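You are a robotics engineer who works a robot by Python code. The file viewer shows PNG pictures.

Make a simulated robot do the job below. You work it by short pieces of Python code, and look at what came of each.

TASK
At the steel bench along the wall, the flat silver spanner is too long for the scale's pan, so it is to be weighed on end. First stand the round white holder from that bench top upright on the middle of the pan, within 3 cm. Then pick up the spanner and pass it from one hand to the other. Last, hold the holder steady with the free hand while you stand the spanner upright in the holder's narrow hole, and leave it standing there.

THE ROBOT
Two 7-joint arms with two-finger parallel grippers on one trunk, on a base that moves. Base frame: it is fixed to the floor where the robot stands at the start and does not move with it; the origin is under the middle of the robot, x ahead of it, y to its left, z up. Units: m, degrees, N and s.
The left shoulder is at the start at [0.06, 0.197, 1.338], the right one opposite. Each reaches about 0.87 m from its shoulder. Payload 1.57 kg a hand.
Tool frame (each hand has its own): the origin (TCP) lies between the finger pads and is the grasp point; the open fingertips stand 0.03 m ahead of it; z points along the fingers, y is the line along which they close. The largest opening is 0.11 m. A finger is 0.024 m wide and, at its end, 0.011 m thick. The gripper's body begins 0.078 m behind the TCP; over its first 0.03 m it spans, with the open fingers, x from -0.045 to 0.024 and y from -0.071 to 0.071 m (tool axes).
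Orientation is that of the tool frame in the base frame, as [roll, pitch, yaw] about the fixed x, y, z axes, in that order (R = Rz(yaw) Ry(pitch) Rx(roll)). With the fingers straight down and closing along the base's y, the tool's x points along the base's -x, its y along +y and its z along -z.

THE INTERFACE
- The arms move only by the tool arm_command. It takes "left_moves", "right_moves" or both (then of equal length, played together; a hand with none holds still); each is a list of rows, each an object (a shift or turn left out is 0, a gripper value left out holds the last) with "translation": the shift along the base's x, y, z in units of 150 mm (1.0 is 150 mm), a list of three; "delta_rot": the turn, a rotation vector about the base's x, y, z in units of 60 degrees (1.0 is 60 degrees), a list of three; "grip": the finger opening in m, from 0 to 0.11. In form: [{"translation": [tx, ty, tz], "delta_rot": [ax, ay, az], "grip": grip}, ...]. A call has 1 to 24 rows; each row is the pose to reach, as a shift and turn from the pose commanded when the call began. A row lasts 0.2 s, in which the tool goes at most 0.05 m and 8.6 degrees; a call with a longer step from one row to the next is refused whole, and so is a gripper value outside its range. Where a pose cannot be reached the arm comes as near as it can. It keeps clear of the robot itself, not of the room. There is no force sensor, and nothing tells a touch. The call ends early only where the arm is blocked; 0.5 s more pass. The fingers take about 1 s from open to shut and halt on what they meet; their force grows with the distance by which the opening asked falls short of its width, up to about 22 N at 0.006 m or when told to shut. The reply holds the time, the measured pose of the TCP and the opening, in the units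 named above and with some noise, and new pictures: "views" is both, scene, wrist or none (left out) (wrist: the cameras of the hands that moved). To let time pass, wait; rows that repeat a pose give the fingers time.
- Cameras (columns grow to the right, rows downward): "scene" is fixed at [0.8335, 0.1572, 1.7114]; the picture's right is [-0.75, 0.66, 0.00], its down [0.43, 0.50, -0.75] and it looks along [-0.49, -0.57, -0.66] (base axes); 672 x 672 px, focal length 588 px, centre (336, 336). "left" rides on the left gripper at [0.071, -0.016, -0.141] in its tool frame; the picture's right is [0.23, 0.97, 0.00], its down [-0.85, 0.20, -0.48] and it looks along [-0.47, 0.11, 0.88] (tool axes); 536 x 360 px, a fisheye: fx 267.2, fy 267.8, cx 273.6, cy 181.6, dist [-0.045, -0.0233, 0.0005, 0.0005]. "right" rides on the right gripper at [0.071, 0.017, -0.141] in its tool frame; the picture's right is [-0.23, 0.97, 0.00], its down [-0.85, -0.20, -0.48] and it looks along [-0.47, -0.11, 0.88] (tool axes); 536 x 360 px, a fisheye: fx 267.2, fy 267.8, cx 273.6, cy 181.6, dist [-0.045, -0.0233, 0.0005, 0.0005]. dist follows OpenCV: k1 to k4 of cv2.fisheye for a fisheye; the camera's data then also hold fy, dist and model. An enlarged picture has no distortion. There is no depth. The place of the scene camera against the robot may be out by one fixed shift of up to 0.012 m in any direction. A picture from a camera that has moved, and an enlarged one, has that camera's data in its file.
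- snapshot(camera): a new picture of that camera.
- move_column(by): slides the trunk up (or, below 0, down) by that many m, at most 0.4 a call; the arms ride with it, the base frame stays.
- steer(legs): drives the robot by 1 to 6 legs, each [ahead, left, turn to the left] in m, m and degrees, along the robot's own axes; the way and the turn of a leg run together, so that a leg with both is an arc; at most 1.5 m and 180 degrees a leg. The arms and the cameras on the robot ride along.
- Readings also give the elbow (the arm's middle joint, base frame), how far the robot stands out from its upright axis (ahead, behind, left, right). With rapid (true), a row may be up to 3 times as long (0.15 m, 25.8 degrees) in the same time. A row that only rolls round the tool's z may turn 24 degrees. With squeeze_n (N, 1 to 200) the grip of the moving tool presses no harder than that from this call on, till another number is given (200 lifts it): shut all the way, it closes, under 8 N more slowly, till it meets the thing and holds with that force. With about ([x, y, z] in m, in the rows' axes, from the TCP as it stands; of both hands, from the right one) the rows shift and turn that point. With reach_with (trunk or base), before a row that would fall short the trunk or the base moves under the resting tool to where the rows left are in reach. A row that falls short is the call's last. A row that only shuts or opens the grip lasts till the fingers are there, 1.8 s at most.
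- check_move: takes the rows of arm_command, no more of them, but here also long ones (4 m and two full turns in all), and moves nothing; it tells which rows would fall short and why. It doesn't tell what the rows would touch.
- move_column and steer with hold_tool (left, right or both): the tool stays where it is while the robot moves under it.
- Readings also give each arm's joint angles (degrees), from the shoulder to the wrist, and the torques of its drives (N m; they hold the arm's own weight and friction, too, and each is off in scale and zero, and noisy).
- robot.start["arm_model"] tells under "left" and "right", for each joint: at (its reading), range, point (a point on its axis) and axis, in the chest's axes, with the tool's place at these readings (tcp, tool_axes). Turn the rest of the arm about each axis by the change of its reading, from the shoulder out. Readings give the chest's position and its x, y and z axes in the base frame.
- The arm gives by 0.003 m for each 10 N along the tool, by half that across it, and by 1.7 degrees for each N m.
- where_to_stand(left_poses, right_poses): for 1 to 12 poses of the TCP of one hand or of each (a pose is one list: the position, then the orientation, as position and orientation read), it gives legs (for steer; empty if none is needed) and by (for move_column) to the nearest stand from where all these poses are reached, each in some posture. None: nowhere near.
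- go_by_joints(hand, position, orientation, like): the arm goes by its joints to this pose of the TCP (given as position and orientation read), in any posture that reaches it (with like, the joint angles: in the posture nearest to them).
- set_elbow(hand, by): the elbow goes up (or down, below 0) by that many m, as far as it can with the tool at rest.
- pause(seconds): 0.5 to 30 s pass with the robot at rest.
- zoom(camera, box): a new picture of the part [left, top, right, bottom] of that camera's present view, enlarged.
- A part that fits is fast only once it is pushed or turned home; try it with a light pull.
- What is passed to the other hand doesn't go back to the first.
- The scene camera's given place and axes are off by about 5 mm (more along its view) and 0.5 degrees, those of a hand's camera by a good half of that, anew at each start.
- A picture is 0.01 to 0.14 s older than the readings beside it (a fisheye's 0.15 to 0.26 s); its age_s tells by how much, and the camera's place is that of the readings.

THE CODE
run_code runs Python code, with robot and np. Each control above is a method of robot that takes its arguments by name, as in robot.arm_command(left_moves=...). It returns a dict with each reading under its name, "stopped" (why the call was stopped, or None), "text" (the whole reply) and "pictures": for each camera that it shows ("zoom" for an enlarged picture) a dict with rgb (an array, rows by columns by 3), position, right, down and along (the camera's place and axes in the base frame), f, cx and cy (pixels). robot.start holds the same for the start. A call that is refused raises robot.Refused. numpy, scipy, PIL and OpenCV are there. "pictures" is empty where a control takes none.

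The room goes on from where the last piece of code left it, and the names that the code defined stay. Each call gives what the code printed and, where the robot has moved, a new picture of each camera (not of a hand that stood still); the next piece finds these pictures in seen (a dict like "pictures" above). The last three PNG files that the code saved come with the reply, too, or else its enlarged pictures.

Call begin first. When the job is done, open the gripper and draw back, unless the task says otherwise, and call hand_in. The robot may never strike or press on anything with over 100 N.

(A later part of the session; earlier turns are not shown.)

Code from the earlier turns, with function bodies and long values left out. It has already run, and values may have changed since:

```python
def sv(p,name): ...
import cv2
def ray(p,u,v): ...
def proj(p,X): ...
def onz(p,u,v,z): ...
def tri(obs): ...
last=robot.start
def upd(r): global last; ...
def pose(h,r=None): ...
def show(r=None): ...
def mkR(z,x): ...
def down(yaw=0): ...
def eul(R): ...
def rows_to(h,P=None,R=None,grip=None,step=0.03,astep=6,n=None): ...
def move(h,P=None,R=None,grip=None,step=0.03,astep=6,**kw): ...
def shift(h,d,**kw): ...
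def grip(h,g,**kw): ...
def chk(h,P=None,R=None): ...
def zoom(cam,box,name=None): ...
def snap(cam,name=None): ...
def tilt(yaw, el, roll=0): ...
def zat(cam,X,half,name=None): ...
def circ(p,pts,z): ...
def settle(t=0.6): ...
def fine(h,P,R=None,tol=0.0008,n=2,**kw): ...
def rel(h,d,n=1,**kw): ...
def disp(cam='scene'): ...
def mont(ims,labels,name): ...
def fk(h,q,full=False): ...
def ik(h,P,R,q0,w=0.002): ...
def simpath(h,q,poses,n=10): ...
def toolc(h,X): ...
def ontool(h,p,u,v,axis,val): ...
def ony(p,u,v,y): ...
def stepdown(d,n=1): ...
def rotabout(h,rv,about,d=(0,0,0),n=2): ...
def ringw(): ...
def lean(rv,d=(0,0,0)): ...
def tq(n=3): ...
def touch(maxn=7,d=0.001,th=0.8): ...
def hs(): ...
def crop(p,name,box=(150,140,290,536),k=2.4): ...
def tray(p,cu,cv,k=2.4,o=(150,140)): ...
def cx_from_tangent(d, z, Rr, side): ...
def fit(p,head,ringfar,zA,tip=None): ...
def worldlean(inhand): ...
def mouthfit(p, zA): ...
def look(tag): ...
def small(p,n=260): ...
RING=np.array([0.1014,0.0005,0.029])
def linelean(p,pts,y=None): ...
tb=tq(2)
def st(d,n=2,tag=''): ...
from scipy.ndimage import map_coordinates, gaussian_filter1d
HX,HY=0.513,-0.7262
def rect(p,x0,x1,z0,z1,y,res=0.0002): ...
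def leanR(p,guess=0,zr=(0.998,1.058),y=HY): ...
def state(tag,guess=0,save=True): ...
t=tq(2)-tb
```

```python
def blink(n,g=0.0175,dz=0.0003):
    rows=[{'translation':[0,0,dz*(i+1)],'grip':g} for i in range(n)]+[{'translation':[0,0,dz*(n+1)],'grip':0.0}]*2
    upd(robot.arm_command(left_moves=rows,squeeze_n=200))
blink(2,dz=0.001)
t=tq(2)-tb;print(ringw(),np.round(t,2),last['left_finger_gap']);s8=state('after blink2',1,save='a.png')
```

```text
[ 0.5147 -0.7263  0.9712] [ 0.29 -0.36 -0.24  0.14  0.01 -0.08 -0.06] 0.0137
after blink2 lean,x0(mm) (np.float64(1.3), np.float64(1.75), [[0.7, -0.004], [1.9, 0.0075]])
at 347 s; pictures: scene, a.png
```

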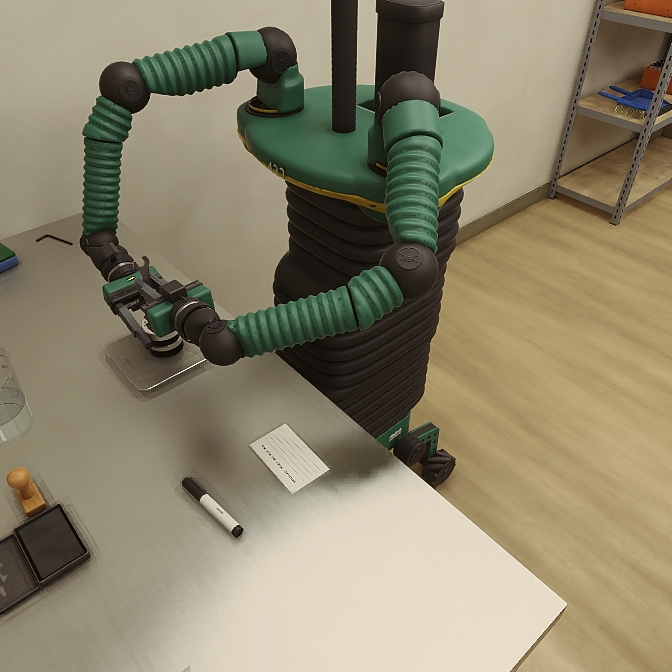

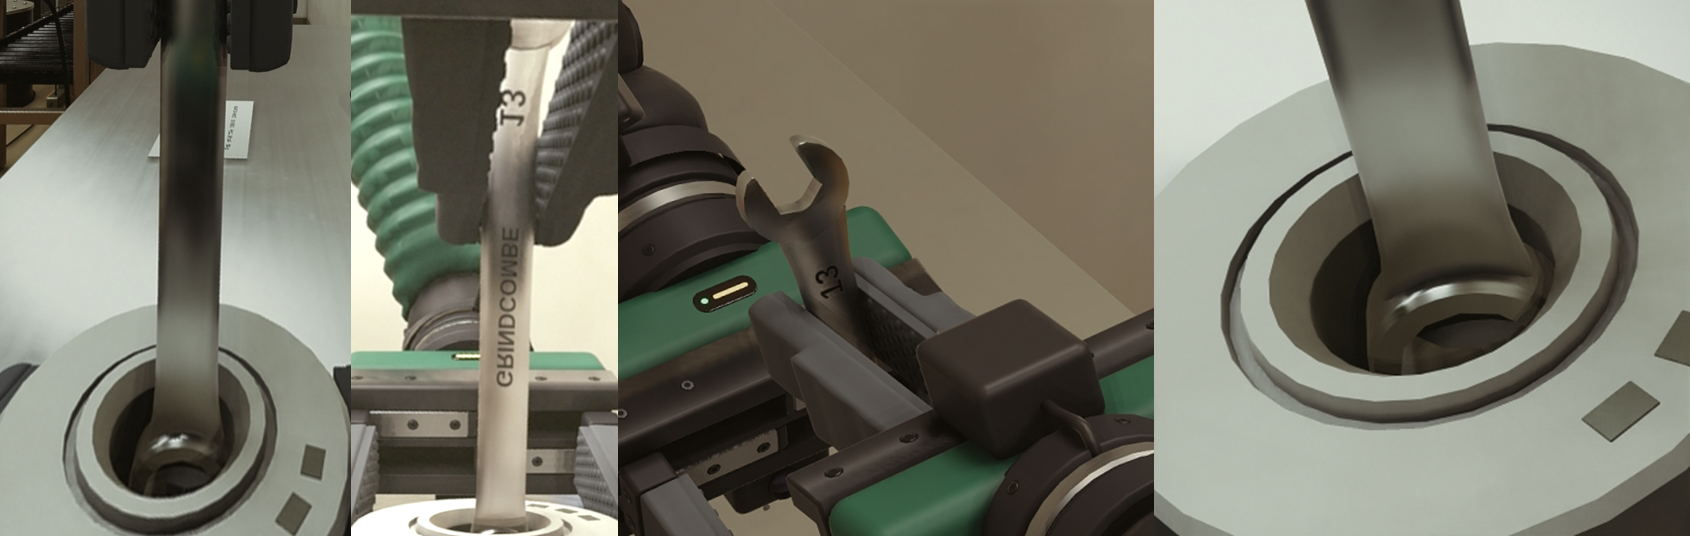

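```python
def headpos(c,ref):
    A=cv2.cvtColor(np.asarray(ref['rgb']).astype(np.uint8),cv2.COLOR_RGB2GRAY)[160:275,140:300]
    B=cv2.cvtColor(np.asarray(c['rgb']).astype(np.uint8),cv2.COLOR_RGB2GRAY)
    r=cv2.matchTemplate(B,A,cv2.TM_CCOEFF_NORMED);_,m,_,l=cv2.minMaxLoc(r);return (l[0]-140,l[1]-160,round(m,2))
blink(4,dz=-0.0002)
t=tq(2)-tb;print(ringw(),np.round(t,2),last['left_finger_gap']);s9=state('after blink4',1,save='a.png')
hp=headpos(s9[2],s8[2]);print(hp)
if abs(hp[1])<8 and hp[2]>0.7:
    grip('left',0.0175);settle(1.0);print(last['left_finger_gap'],ringw())
    s10=state('open',1,save='b.png');print(headpos(s10[2],s8[2]))
```

```text
[ 0.5148 -0.7269  0.9711] [ 0.01 -0.07 -0.69 -0.22 -0.36 -0.12 -0.06] 0.0137
after blink4 lean,x0(mm) (np.float64(1.17), np.float64(1.85), [[0.6, -0.0039], [1.75, 0.0076]])
(2, 1, 0.99)
0.0178 [ 0.515  -0.7268  0.971 ]
open lean,x0(mm) (np.float64(1.17), np.float64(1.85), [[0.6, -0.0039], [1.75, 0.0076]])
(2, 1, 0.99)
at 352 s; pictures: scene, left, a.png, b.png
```

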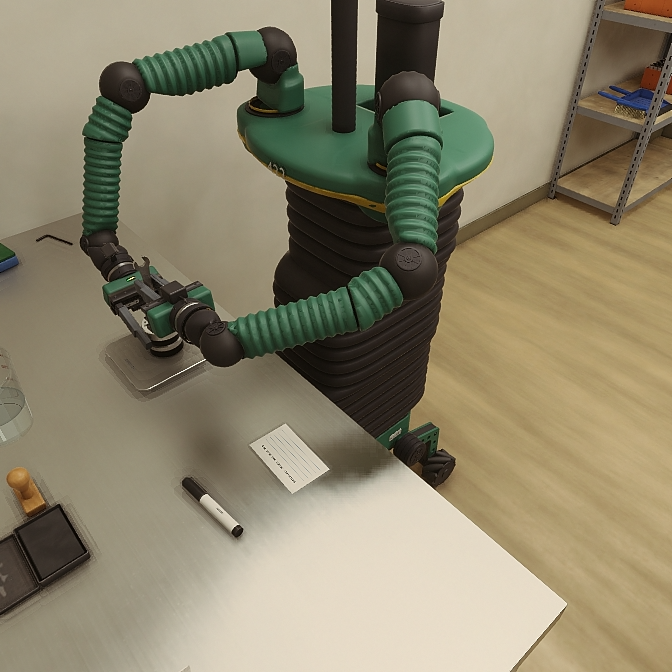

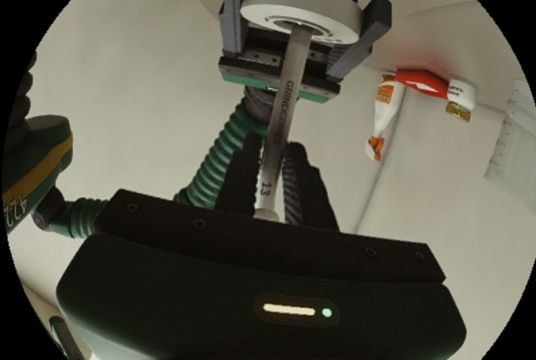

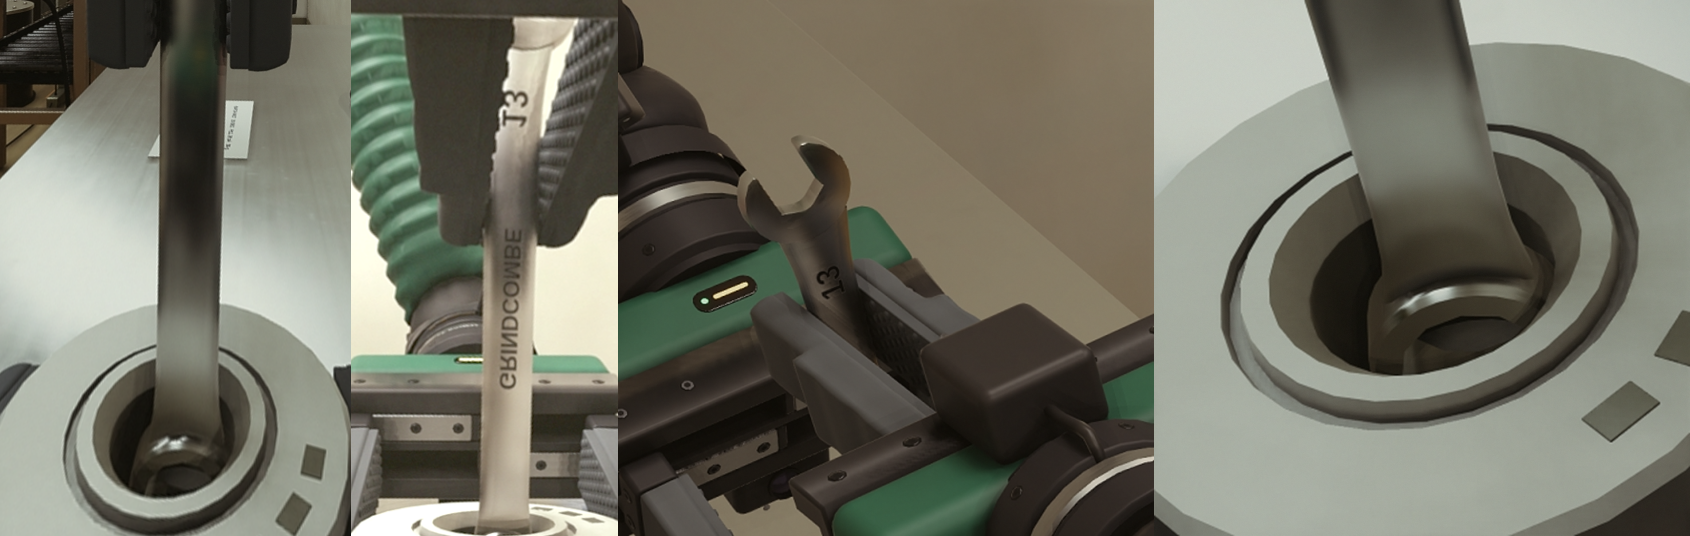

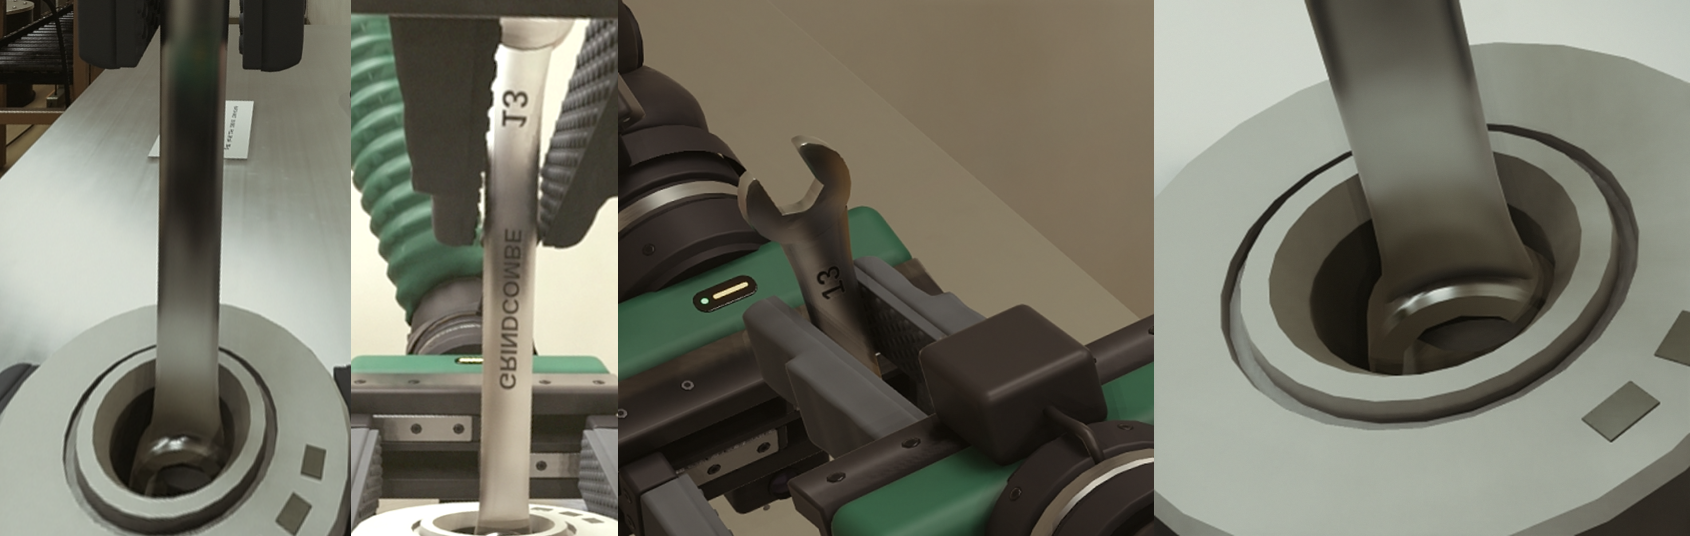

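```python
grip('left',0.023);settle(1.0);print(last['left_finger_gap'])
s11=state('wider',1,save=False);print(headpos(s11[2],s8[2]))
for i in range(2):
    settle(10);s12=state('wait',1,save='a.png');print(last['time'],headpos(s12[2],s8[2]))
show()
```

```text
0.0229
wider lean,x0(mm) (np.float64(1.2), np.float64(1.85), [[0.6, -0.0039], [1.8, 0.0076]])
(2, 1, 0.99)
wait lean,x0(mm) (np.float64(1.47), np.float64(1.7), [[0.9, -0.0041], [2.05, 0.0075]])
363.1 (-1, 2, 0.97)
wait lean,x0(mm) (np.float64(1.77), np.float64(1.67), [[1.15, -0.004], [2.4, 0.0074]])
373.1 (-4, 3, 0.94)
t 373.1 stopped None base [-0.0008, -0.7279, 0.4] chest [0.0029, -0.7261, 1.3438] out [0.575, 0.299, 0.466, 0.314]
  left [0.5162, -0.7088, 1.0737] [-172.2, 84.1, 97.4] gap 0.0229 q [53.5, 120.8, 82.2, 79.8, -29.3, 58.4, -99.6] tq [-0.86, -8.29, 5.16, 3.0, 1.43, 0.04, 0.07] elb [0.2406, -0.3372, 1.1822]
  right [0.5103, -0.7287, 0.9719] [179.7, -70.2, 90.1] gap 0.0724 q [11.9, 86.0, 10.5, 75.2, 68.9, 65.4, 22.4] tq [-0.1, -15.52, 2.03, -2.09, 0.29, 0.61, -0.05] elb [0.3662, -0.979, 1.3344]
at 373 s; pictures: scene, left, a.png
```

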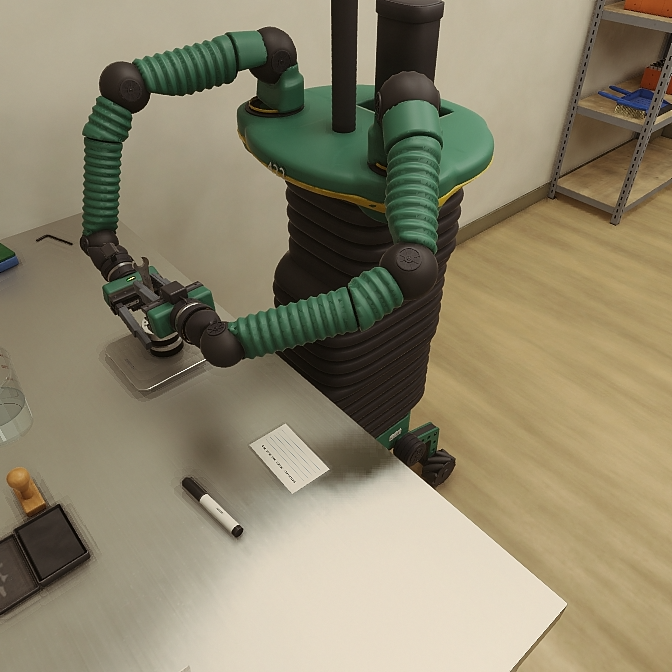

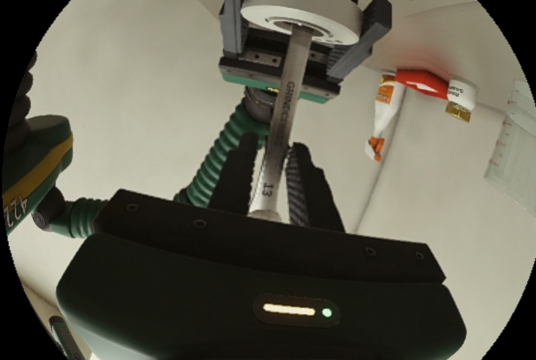

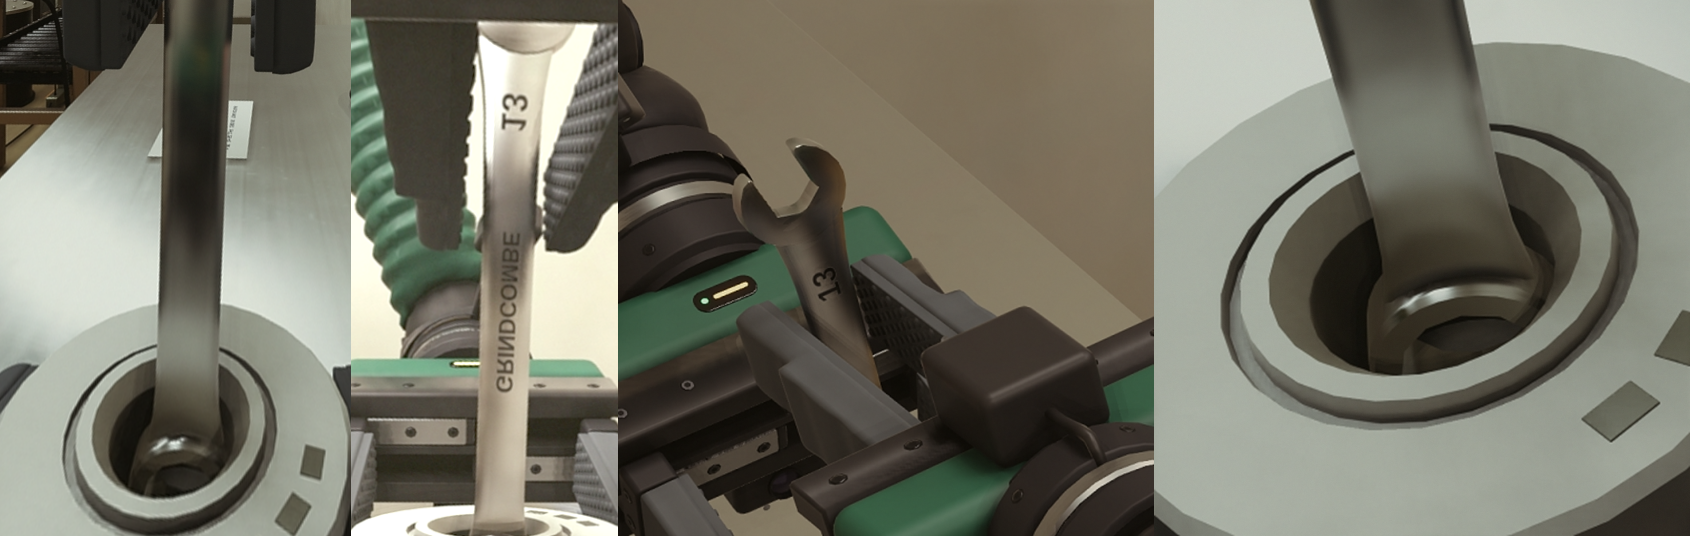

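```python
from scipy.optimize import minimize
def leanF(p,guess):
    L=leanR(p,guess)
    im,xs,zs=rect(p,HX-0.03,HX+0.03,0.998,1.052,HY,0.0001)
    g=cv2.GaussianBlur(im.astype(np.float32).mean(2),(0,0),2.0);gx=np.gradient(g,axis=1);out=[]
    for a0,x0 in L[2]:
        def f(q):
            X=q[1]/1000+(zs-1.025)*np.tan(np.radians(q[0]))+HX
            return -np.sqrt(np.abs(map_coordinates(gx,[np.arange(len(zs)),(X-xs[0])/0.0001],order=3))).mean()
        q0=np.array([a0,(x0+0.055*np.tan(np.radians(a0)))*1000])
        s=minimize(f,q0,method='Nelder-Mead',options=dict(initial_simplex=q0+np.r_[np.zeros((1,2)),0.05*np.eye(2)],xatol=2e-3,fatol=1e-5));out.append(s.x)
    a,xm=np.mean(out,0);return round(a,3),round(xm,3),round(xm-55*np.tan(np.radians(a)),2)
def meas(guess=1):
    return leanF(zoom('right',[150,0,350,200]),guess)
for s in (s10,s11,s12): print(leanF(s[0],1))
grip('left',0.0);settle(0.5);print('gripped',meas(),last['left_finger_gap'])
rotabout('left',[0,-1.2,0],pose('left')[1].apply(RING),d=[0.0003,0,0],n=4)
t=tq(2)-tb;print(ringw(),np.round(t,2),meas())
s13=state('reset',0.5,save='a.png')
```

```text
(np.float64(1.178), np.float64(2.975), np.float64(1.84))
(np.float64(1.219), np.float64(3.005), np.float64(1.83))
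(np.float64(1.778), np.float64(3.367), np.float64(1.66))
gripped (np.float64(1.262), np.float64(3.057), np.float64(1.85)) 0.0138
[ 0.515  -0.7264  0.9714] [ 0.22 -0.05 -0.22  0.14 -0.1  -0.13 -0.08] (np.float64(0.245), np.float64(2.208), np.float64(1.97))
reset lean,x0(mm) (np.float64(0.25), np.float64(1.97), [[-0.35, -0.0038], [0.85, 0.0077]])
at 376 s; pictures: scene, left, a.png
```

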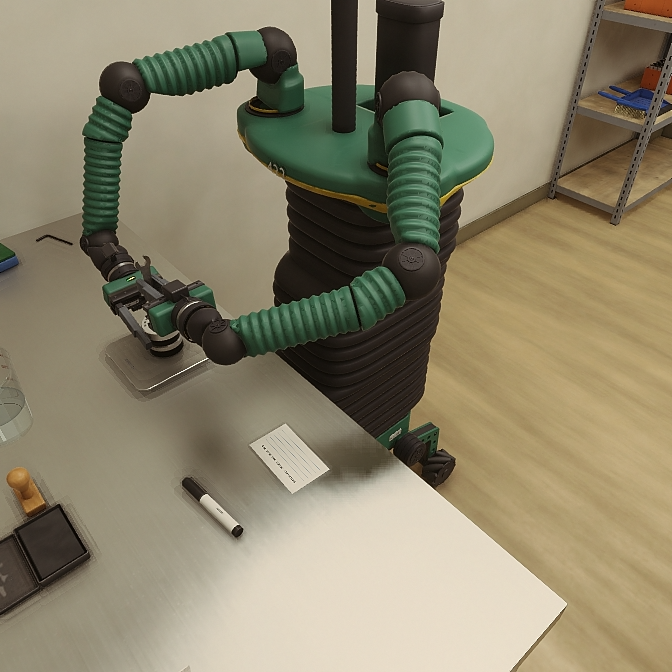

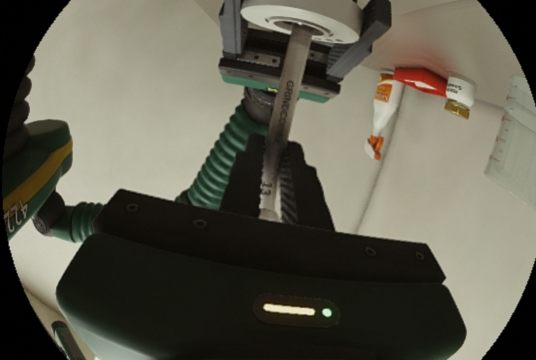

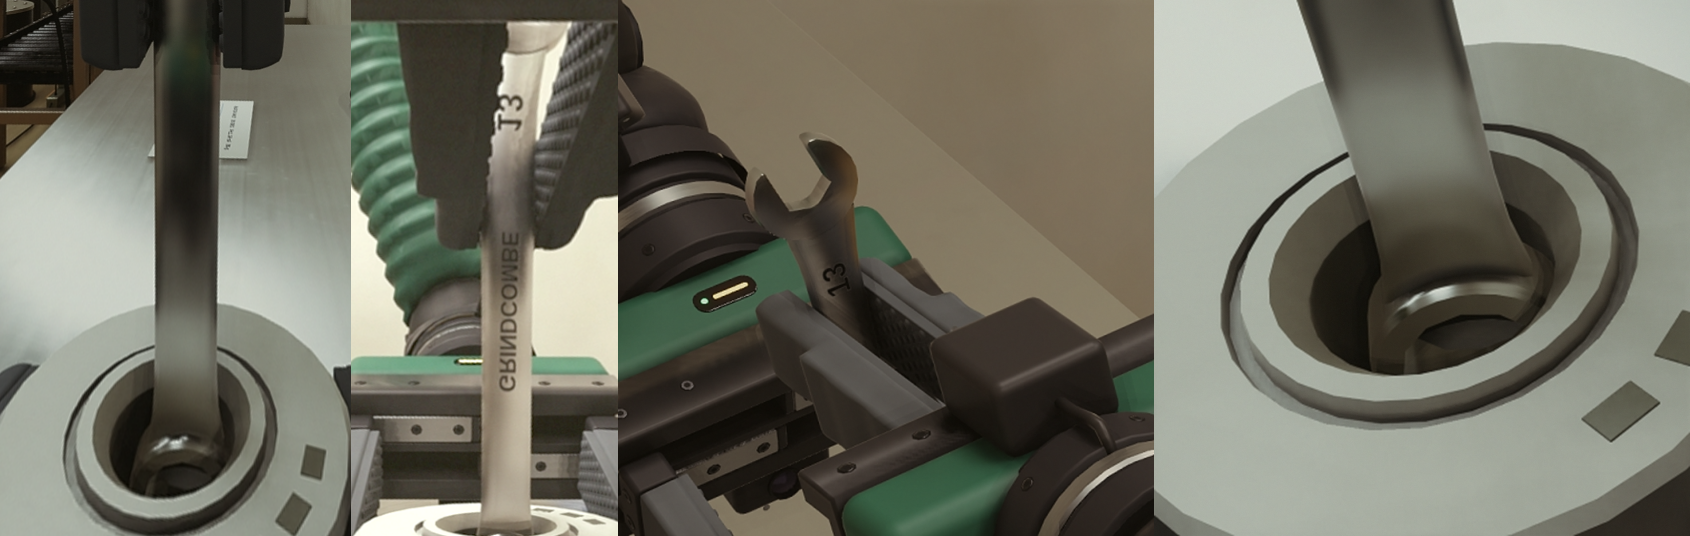

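```python
grip('left',0.019);print(last['time'],last['left_finger_gap'],meas(0.3))
for dt in (1,5,10,10):
    settle(dt);print(last['time'],meas(0.3))
s14=state('watch',0.5,save='a.png');print(headpos(s14[2],s8[2]))
```

```text
377.0 0.0185 (np.float64(0.24), np.float64(2.208), np.float64(1.98))
378.0 (np.float64(0.254), np.float64(2.215), np.float64(1.97))
383.0 (np.float64(0.305), np.float64(2.231), np.float64(1.94))
393.0 (np.float64(0.414), np.float64(2.307), np.float64(1.91))
403.0 (np.float64(0.537), np.float64(2.314), np.float64(1.8))
watch lean,x0(mm) (np.float64(0.57), np.float64(1.77), [[-0.0, -0.004], [1.15, 0.0075]])
(10, -2, 0.93)
at 403 s; pictures: scene, left, a.png
```

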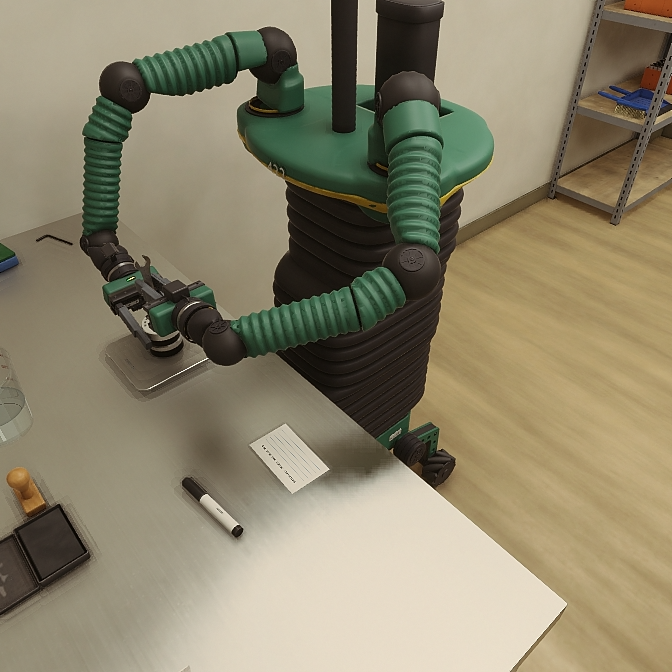

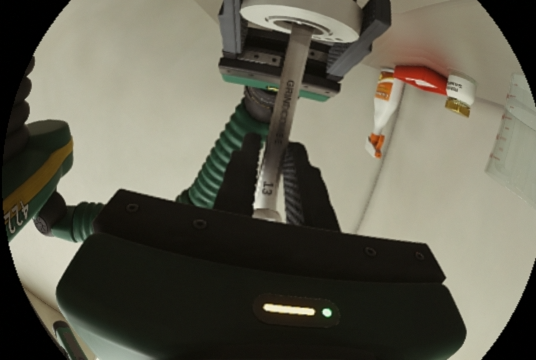

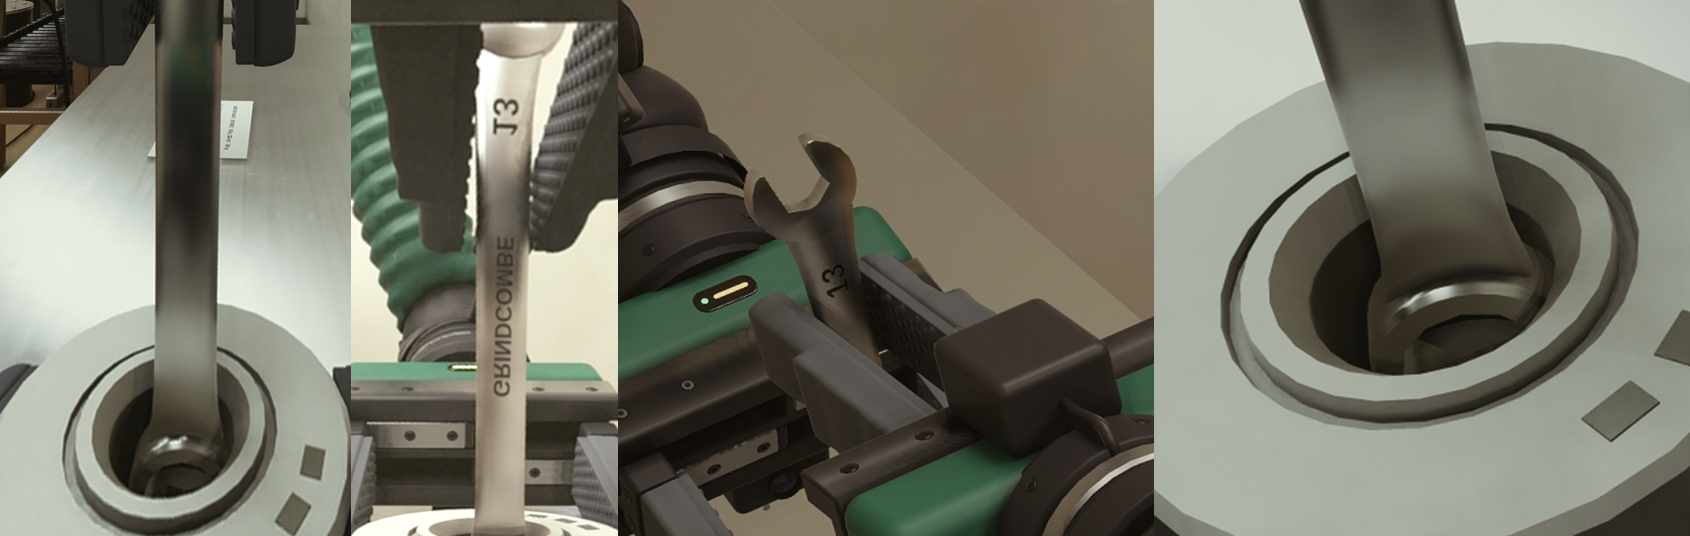

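```python
def setlean(target,n=3,tol=0.08):
    grip('left',0.0);settle(0.5);a=meas(0);print('gripped',a,last['left_finger_gap'])
    for i in range(n):
        e=target-a[0]
        if abs(e)<tol: break
        rotabout('left',[0,e,0],pose('left')[1].apply(RING),n=2);t=tq(2)-tb;a=meas(0);print('  set',a,np.round(t,2),ringw())
setlean(-0.8,tol=0.15)
grip('left',0.019);print(last['time'],last['left_finger_gap'],meas(-1))
for dt in (0.5,1,5):
    settle(dt);print(last['time'],meas(-1))
s15=state('watch',-1,save='a.png');print(headpos(s15[2],s8[2]))
```

```text
gripped (np.float64(-0.009), np.float64(1.754), np.float64(1.76)) 0.0139
  set (np.float64(-0.756), np.float64(1.018), np.float64(1.74)) [-0.05  0.35 -1.49 -0.28 -0.89 -0.1  -0.03] [ 0.5152 -0.7252  0.9709]
406.6 0.0189 (np.float64(-1.447), np.float64(0.232), np.float64(1.62))
407.1 (np.float64(-1.516), np.float64(0.158), np.float64(1.61))
408.1 (np.float64(-1.52), np.float64(0.152), np.float64(1.61))
413.1 (np.float64(-1.524), np.float64(0.151), np.float64(1.61))
watch lean,x0(mm) (np.float64(-1.48), np.float64(1.57), [[-2.1, -0.0042], [-0.85, 0.0073]])
(34, -12, 0.83)
at 413 s; pictures: scene, left, a.png
```

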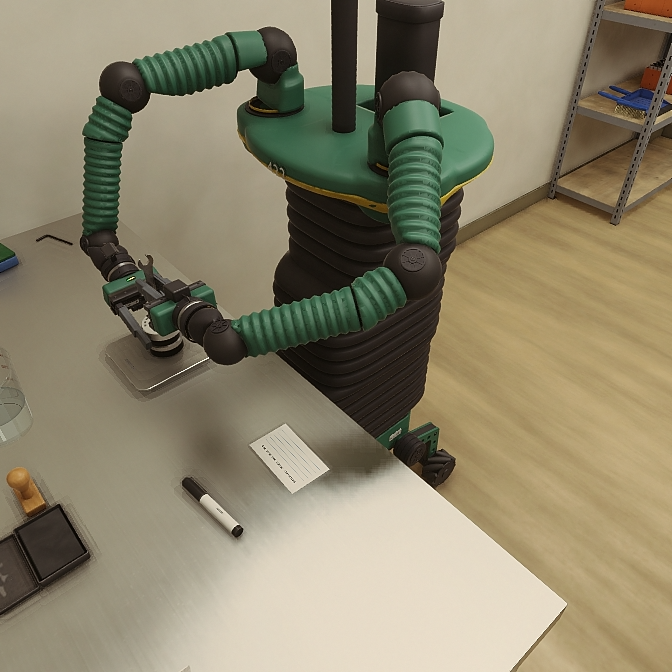

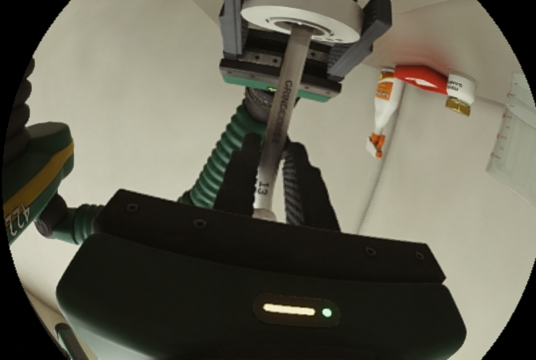

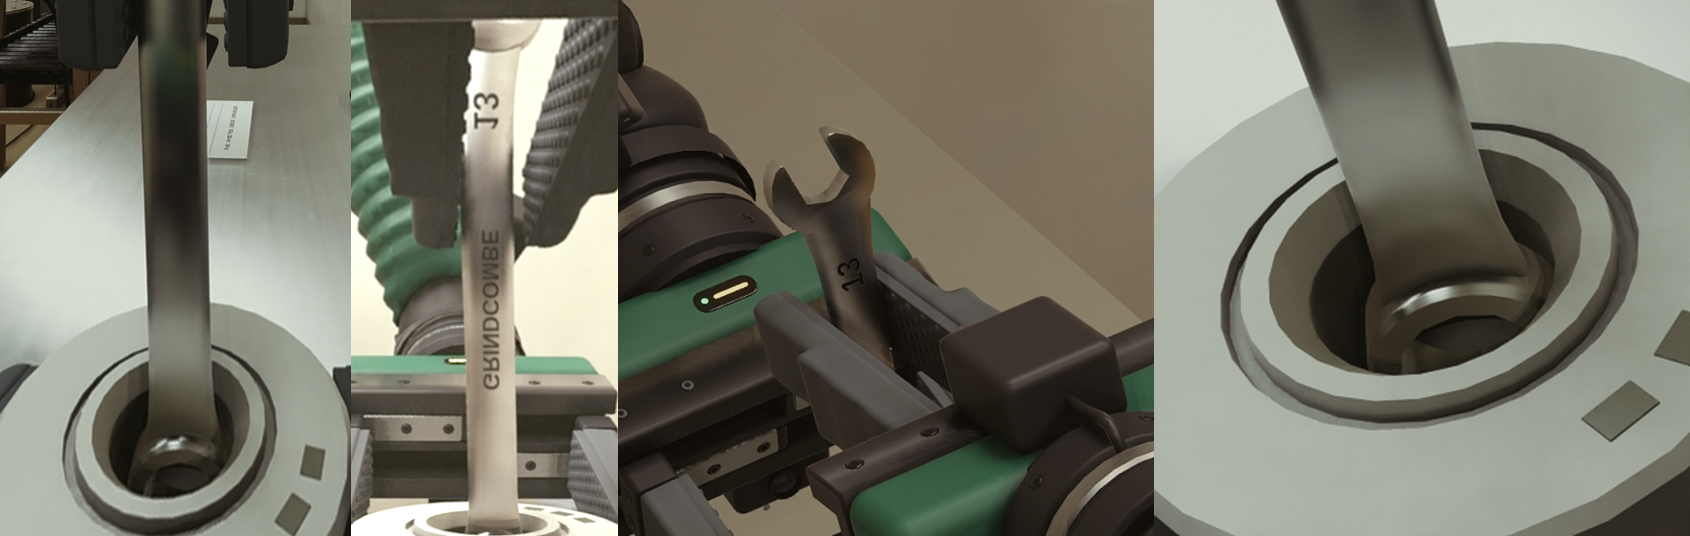

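```python
grip('left',0.0225);print(last['time'],last['left_finger_gap'],meas(-2))
for dt in (0.5,1):
    settle(dt);print(last['time'],meas(-2),pose('left')[0])
s16=state('watch',-2,save='a.png');print(headpos(s16[2],s8[2]))
```

```text
413.7 0.0228 (np.float64(-2.711), np.float64(-1.082), np.float64(1.52))
414.2 (np.float64(-2.494), np.float64(-0.944), np.float64(1.45)) [ 0.5128 -0.7072  1.0749]
415.2 (np.float64(-2.483), np.float64(-0.936), np.float64(1.45)) [ 0.5128 -0.7072  1.0749]
watch lean,x0(mm) (np.float64(-2.43), np.float64(1.4), [[-3.1, -0.0043], [-1.75, 0.0071]])
(46, -17, 0.82)
at 415 s; pictures: scene, left, a.png
```

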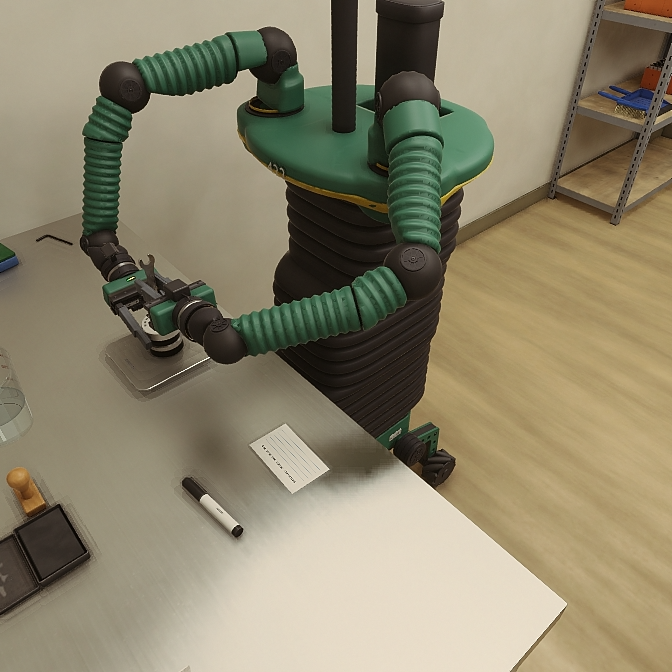

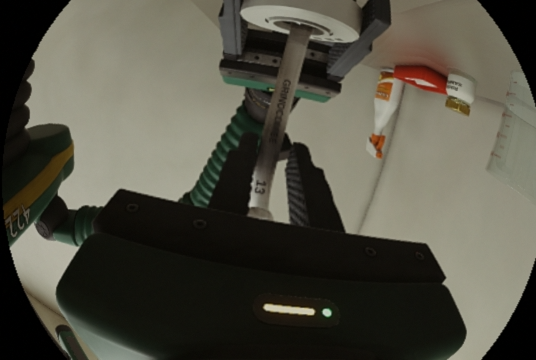

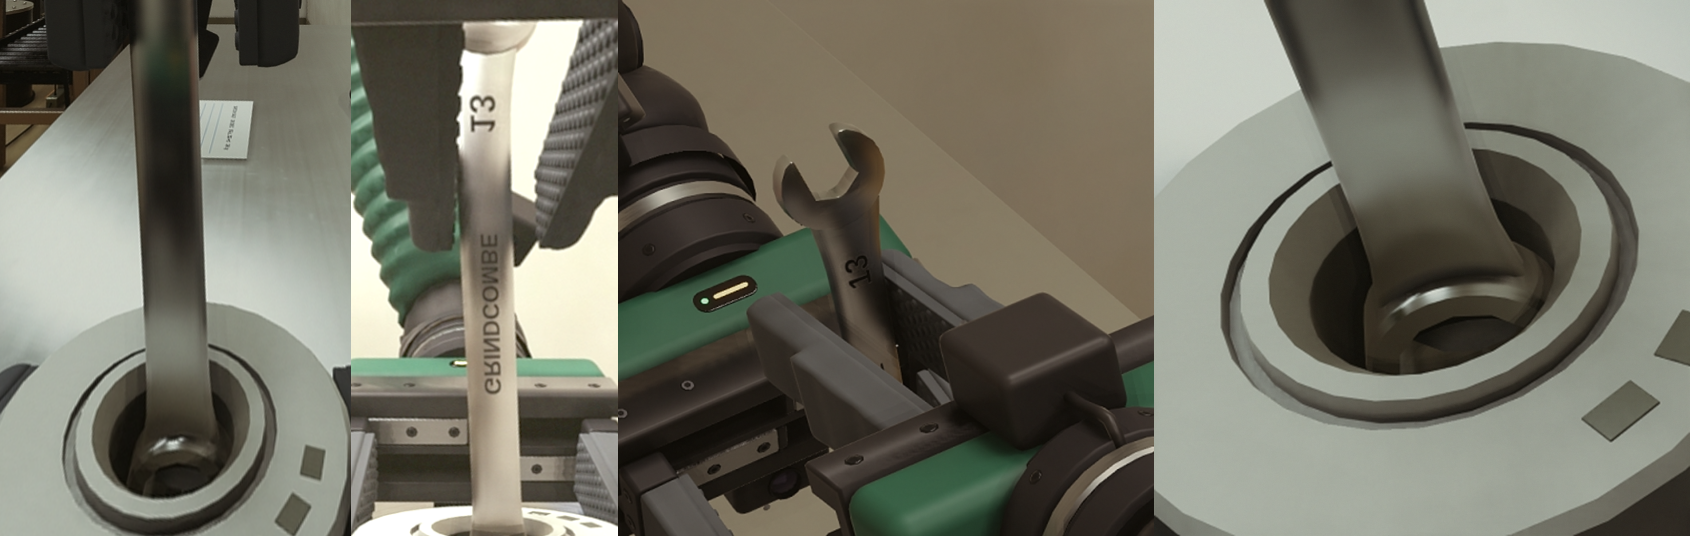

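```python
setlean(0.3,n=2,tol=0.2)
print('right before',pose('right')[0],last['right_orientation'],last['right_joint torques'])
ra_=zoom('right',[205,85,325,205])
grip('right',0.0,squeeze_n=5);settle(1.0)
print('right soft',pose('right')[0],last['right_orientation'],last['right_joint torques'],last['right_finger_gap'],meas(0))
t=tq(2)-tb;print(np.round(t,2))
s17=state('soft right',0,save='a.png')
```

```text
gripped (np.float64(-0.842), np.float64(0.976), np.float64(1.78)) 0.0138
  set (np.float64(0.46), np.float64(2.373), np.float64(1.93)) [-0.01  0.12 -0.32  0.53  0.23 -0.06 -0.08] [ 0.5137 -0.7264  0.9711]
right before [ 0.5104 -0.7287  0.9719] [179.7, -70.2, 90.1] [-0.25, -15.44, 2.25, -1.94, 0.22, 0.72, -0.05]
right soft [ 0.51   -0.729   0.9719] [179.9, -70.1, 89.8] [-0.3, -16.26, 3.07, -1.55, 0.14, 1.6, -0.06] 0.0725 (np.float64(0.705), np.float64(2.322), np.float64(1.65))
[ 0.41 -0.39 -0.09 -0.12 -0.1  -0.31 -0.16]
soft right lean,x0(mm) (np.float64(0.65), np.float64(1.62), [[-0.0, -0.0041], [1.3, 0.0073]])
at 421 s; pictures: scene, left, a.png
```

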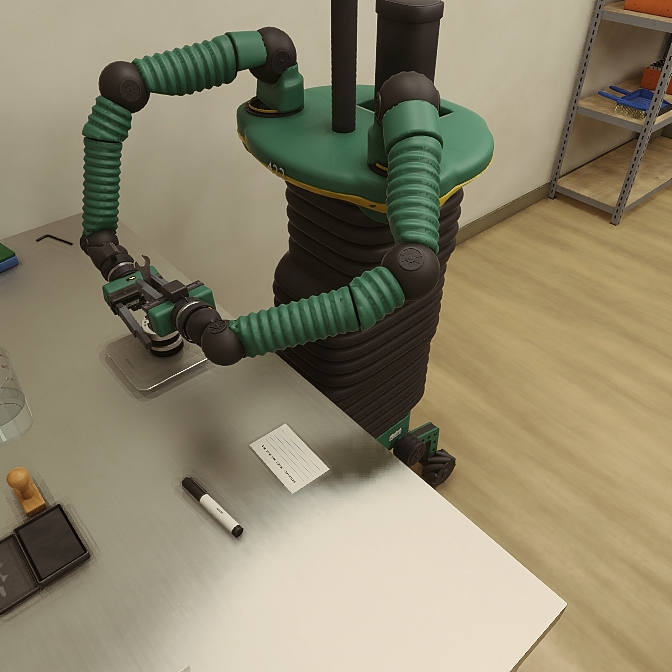

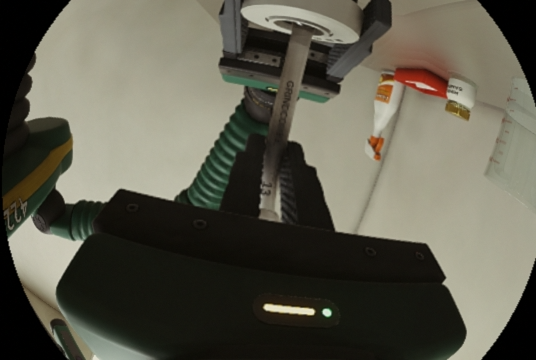

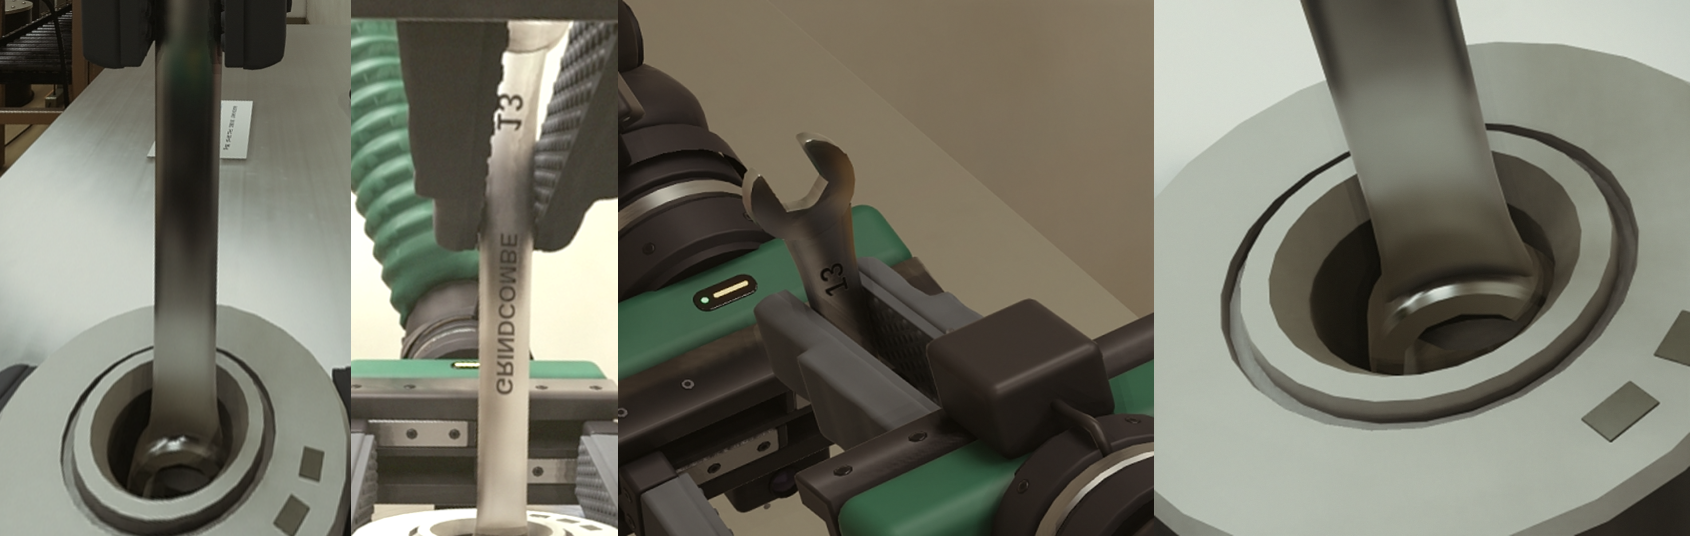

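```python
rotabout('left',[0,-0.4,0],pose('left')[1].apply(RING),d=[-0.0003,0,0],n=2);t=tq(2)-tb;print(meas(0),np.round(t,2),last['right_joint torques'],last['right_orientation'])
grip('left',0.0205);print(last['time'],last['left_finger_gap'],meas(0))
for dt in (1,5):
    settle(dt);print(last['time'],meas(0),last['right_joint torques'],last['right_orientation'])
s18=state('watch',0,save='a.png');print(headpos(s18[2],s8[2]))
```

```text
(np.float64(0.669), np.float64(2.317), np.float64(1.68)) [ 0.4  -0.52  0.41 -0.08  0.12 -0.4  -0.19] [-0.75, -15.92, 2.78, -1.43, 0.02, 1.52, -0.04] [179.9, -70.1, 89.8]
423.4 0.021 (np.float64(0.804), np.float64(0.235), np.float64(-0.54))
424.4 (np.float64(0.816), np.float64(0.361), np.float64(-0.42)) [0.07, -16.97, 2.91, -2.37, 0.62, 1.2, -0.04] [180.0, -70.1, 89.8]
429.4 (np.float64(0.907), np.float64(0.548), np.float64(-0.32)) [0.01, -16.8, 3.0, -2.45, 0.58, 1.28, -0.03] [180.0, -70.1, 89.8]
watch lean,x0(mm) (np.float64(0.9), np.float64(-0.3), [[0.3, -0.0061], [1.5, 0.0055]])
(6, -2, 0.97)
at 429 s; pictures: scene, left, a.png
```

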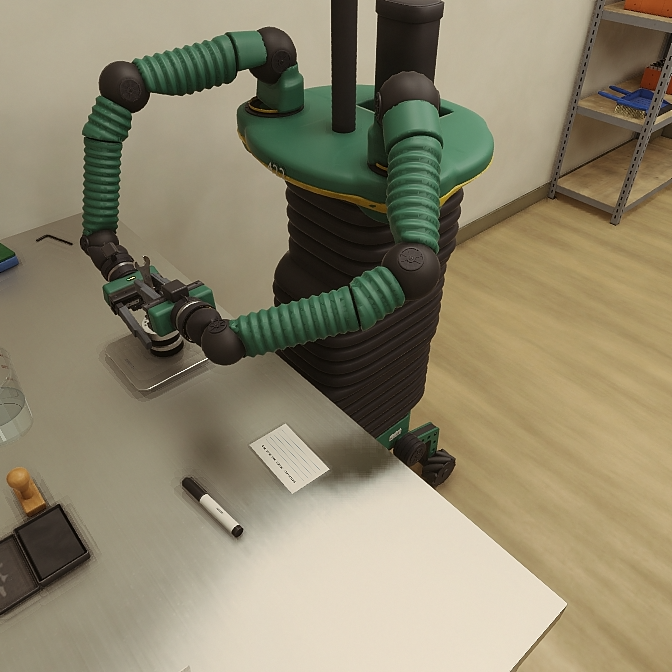

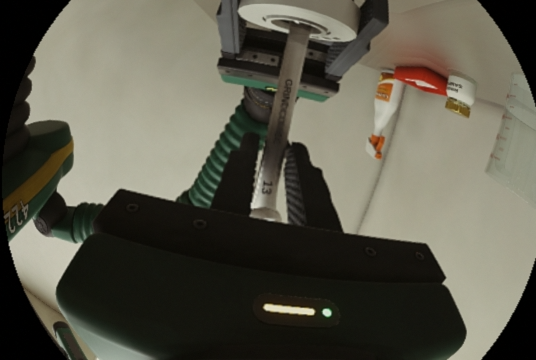

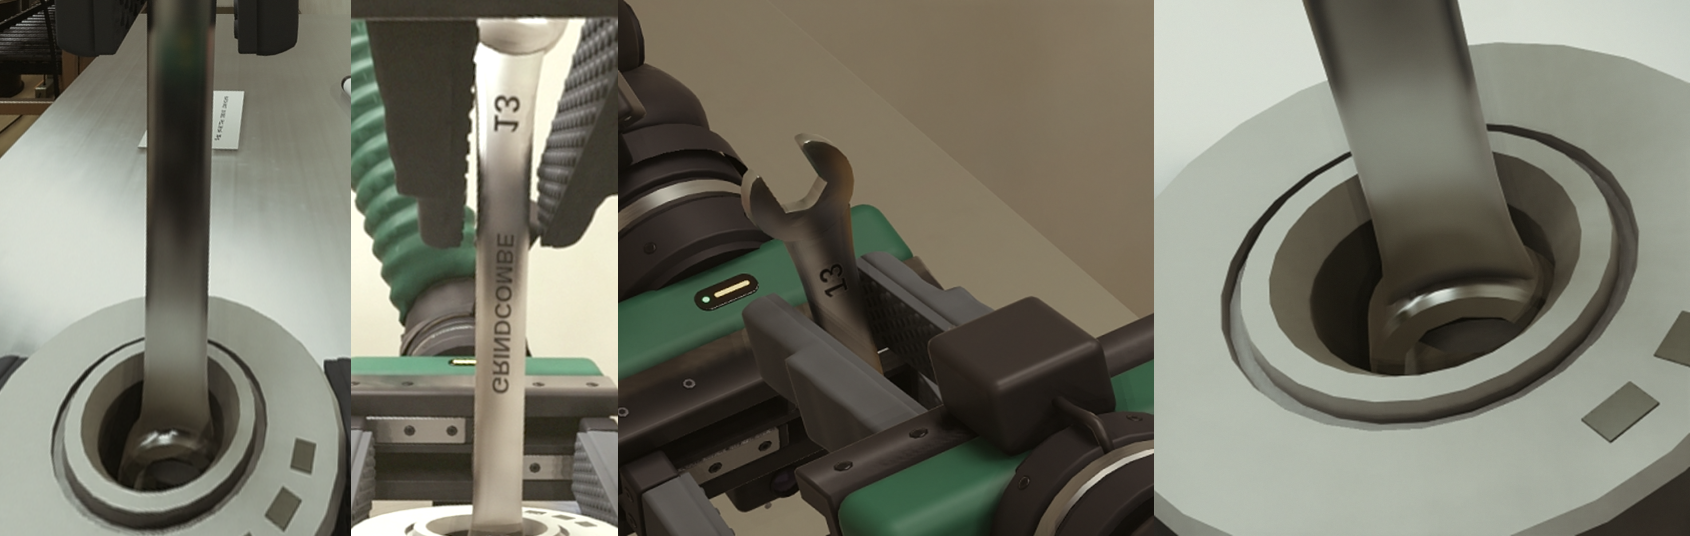

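```python
show()
zoom('scene',[130,290,240,400],'a.png')
zoom('right',[100,120,260,280],'b.png')
```

```text
t 429.4 stopped None base [-0.0008, -0.7279, 0.4] chest [0.0016, -0.726, 1.345] out [0.573, 0.299, 0.469, 0.314]
  left [0.5157, -0.7092, 1.0757] [174.8, 83.8, 84.8] gap 0.021 q [54.2, 120.6, 81.9, 81.2, -29.7, 57.4, -100.3] tq [-1.06, -8.17, 5.48, 3.18, 1.38, 0.0, 0.12] elb [0.2403, -0.3366, 1.1851]
  right [0.5115, -0.728, 0.9708] [180.0, -70.1, 89.8] gap 0.0725 q [12.0, 85.8, 10.4, 75.5, 68.9, 65.3, 22.3] tq [0.01, -16.8, 3.0, -2.45, 0.58, 1.28, -0.03] elb [0.3655, -0.9831, 1.3331]
at 429 s; pictures: a.png, b.png
```

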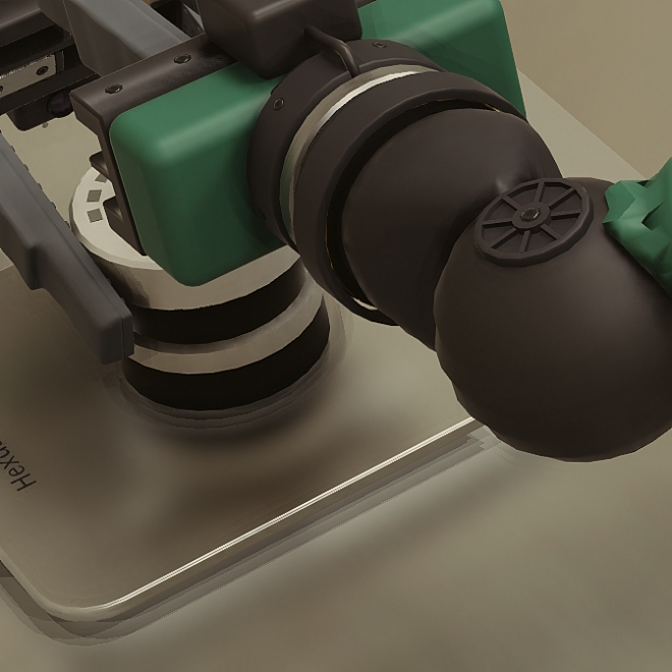

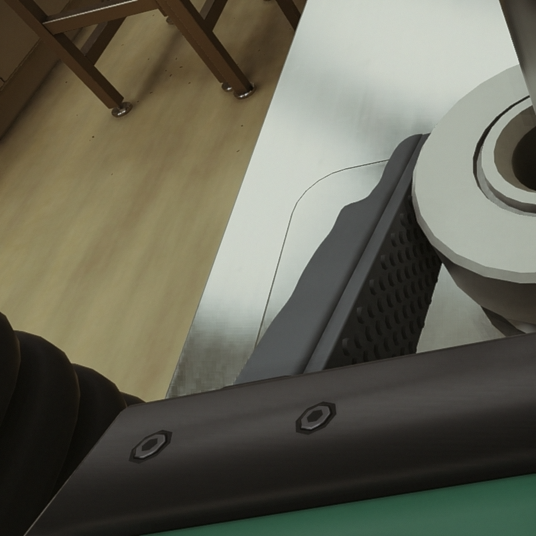

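```python
grip('left',0.0)
for i in range(10):
    t=tq(2)-tb;a=meas(0);fw=-t[6]/0.1;fz=-t[4]/0.27
    print(i,a,'wall N',round(fw,2),'floor N',round(fz,2),last['right_joint torques'][4:6])
    if abs(a[0]-0.05)<0.13 and 0.25<fw<1.3 and -0.3<fz<2.5: print('ok');break
    e=np.clip(0.05-a[0],-0.8,0.8)*0.8
    dx=np.clip((0.7-fw)*0.0005,-0.0008,0.0008);dz=np.clip((fz-1.0)*0.0002,-0.0004,0.0005)
    rotabout('left',[0,e,0],pose('left')[1].apply(RING),d=[dx,0,dz],n=2)
s19=state('trimmed',0,save='a.png');print(headpos(s19[2],s8[2]))
```

```text
0 (np.float64(0.463), np.float64(0.553), np.float64(0.11)) wall N 1.4 floor N -0.57 [0.14, 1.3]
1 (np.float64(-0.176), np.float64(-0.328), np.float64(-0.16)) wall N 0.65 floor N 1.13 [0.43, 1.32]
2 (np.float64(-0.066), np.float64(-0.187), np.float64(-0.12)) wall N 1.05 floor N 3.39 [0.31, 1.52]
3 (np.float64(-0.338), np.float64(-0.343), np.float64(-0.02)) wall N 0.8 floor N -0.5 [0.47, 1.31]
4 (np.float64(0.14), np.float64(0.131), np.float64(-0.0)) wall N 1.0 floor N 0.3 [0.23, 1.3]
ok
trimmed lean,x0(mm) (np.float64(0.1), np.float64(0.05), [[-0.45, -0.0057], [0.65, 0.0058]])
(16, -5, 0.9)
at 437 s; pictures: scene, left, a.png
```

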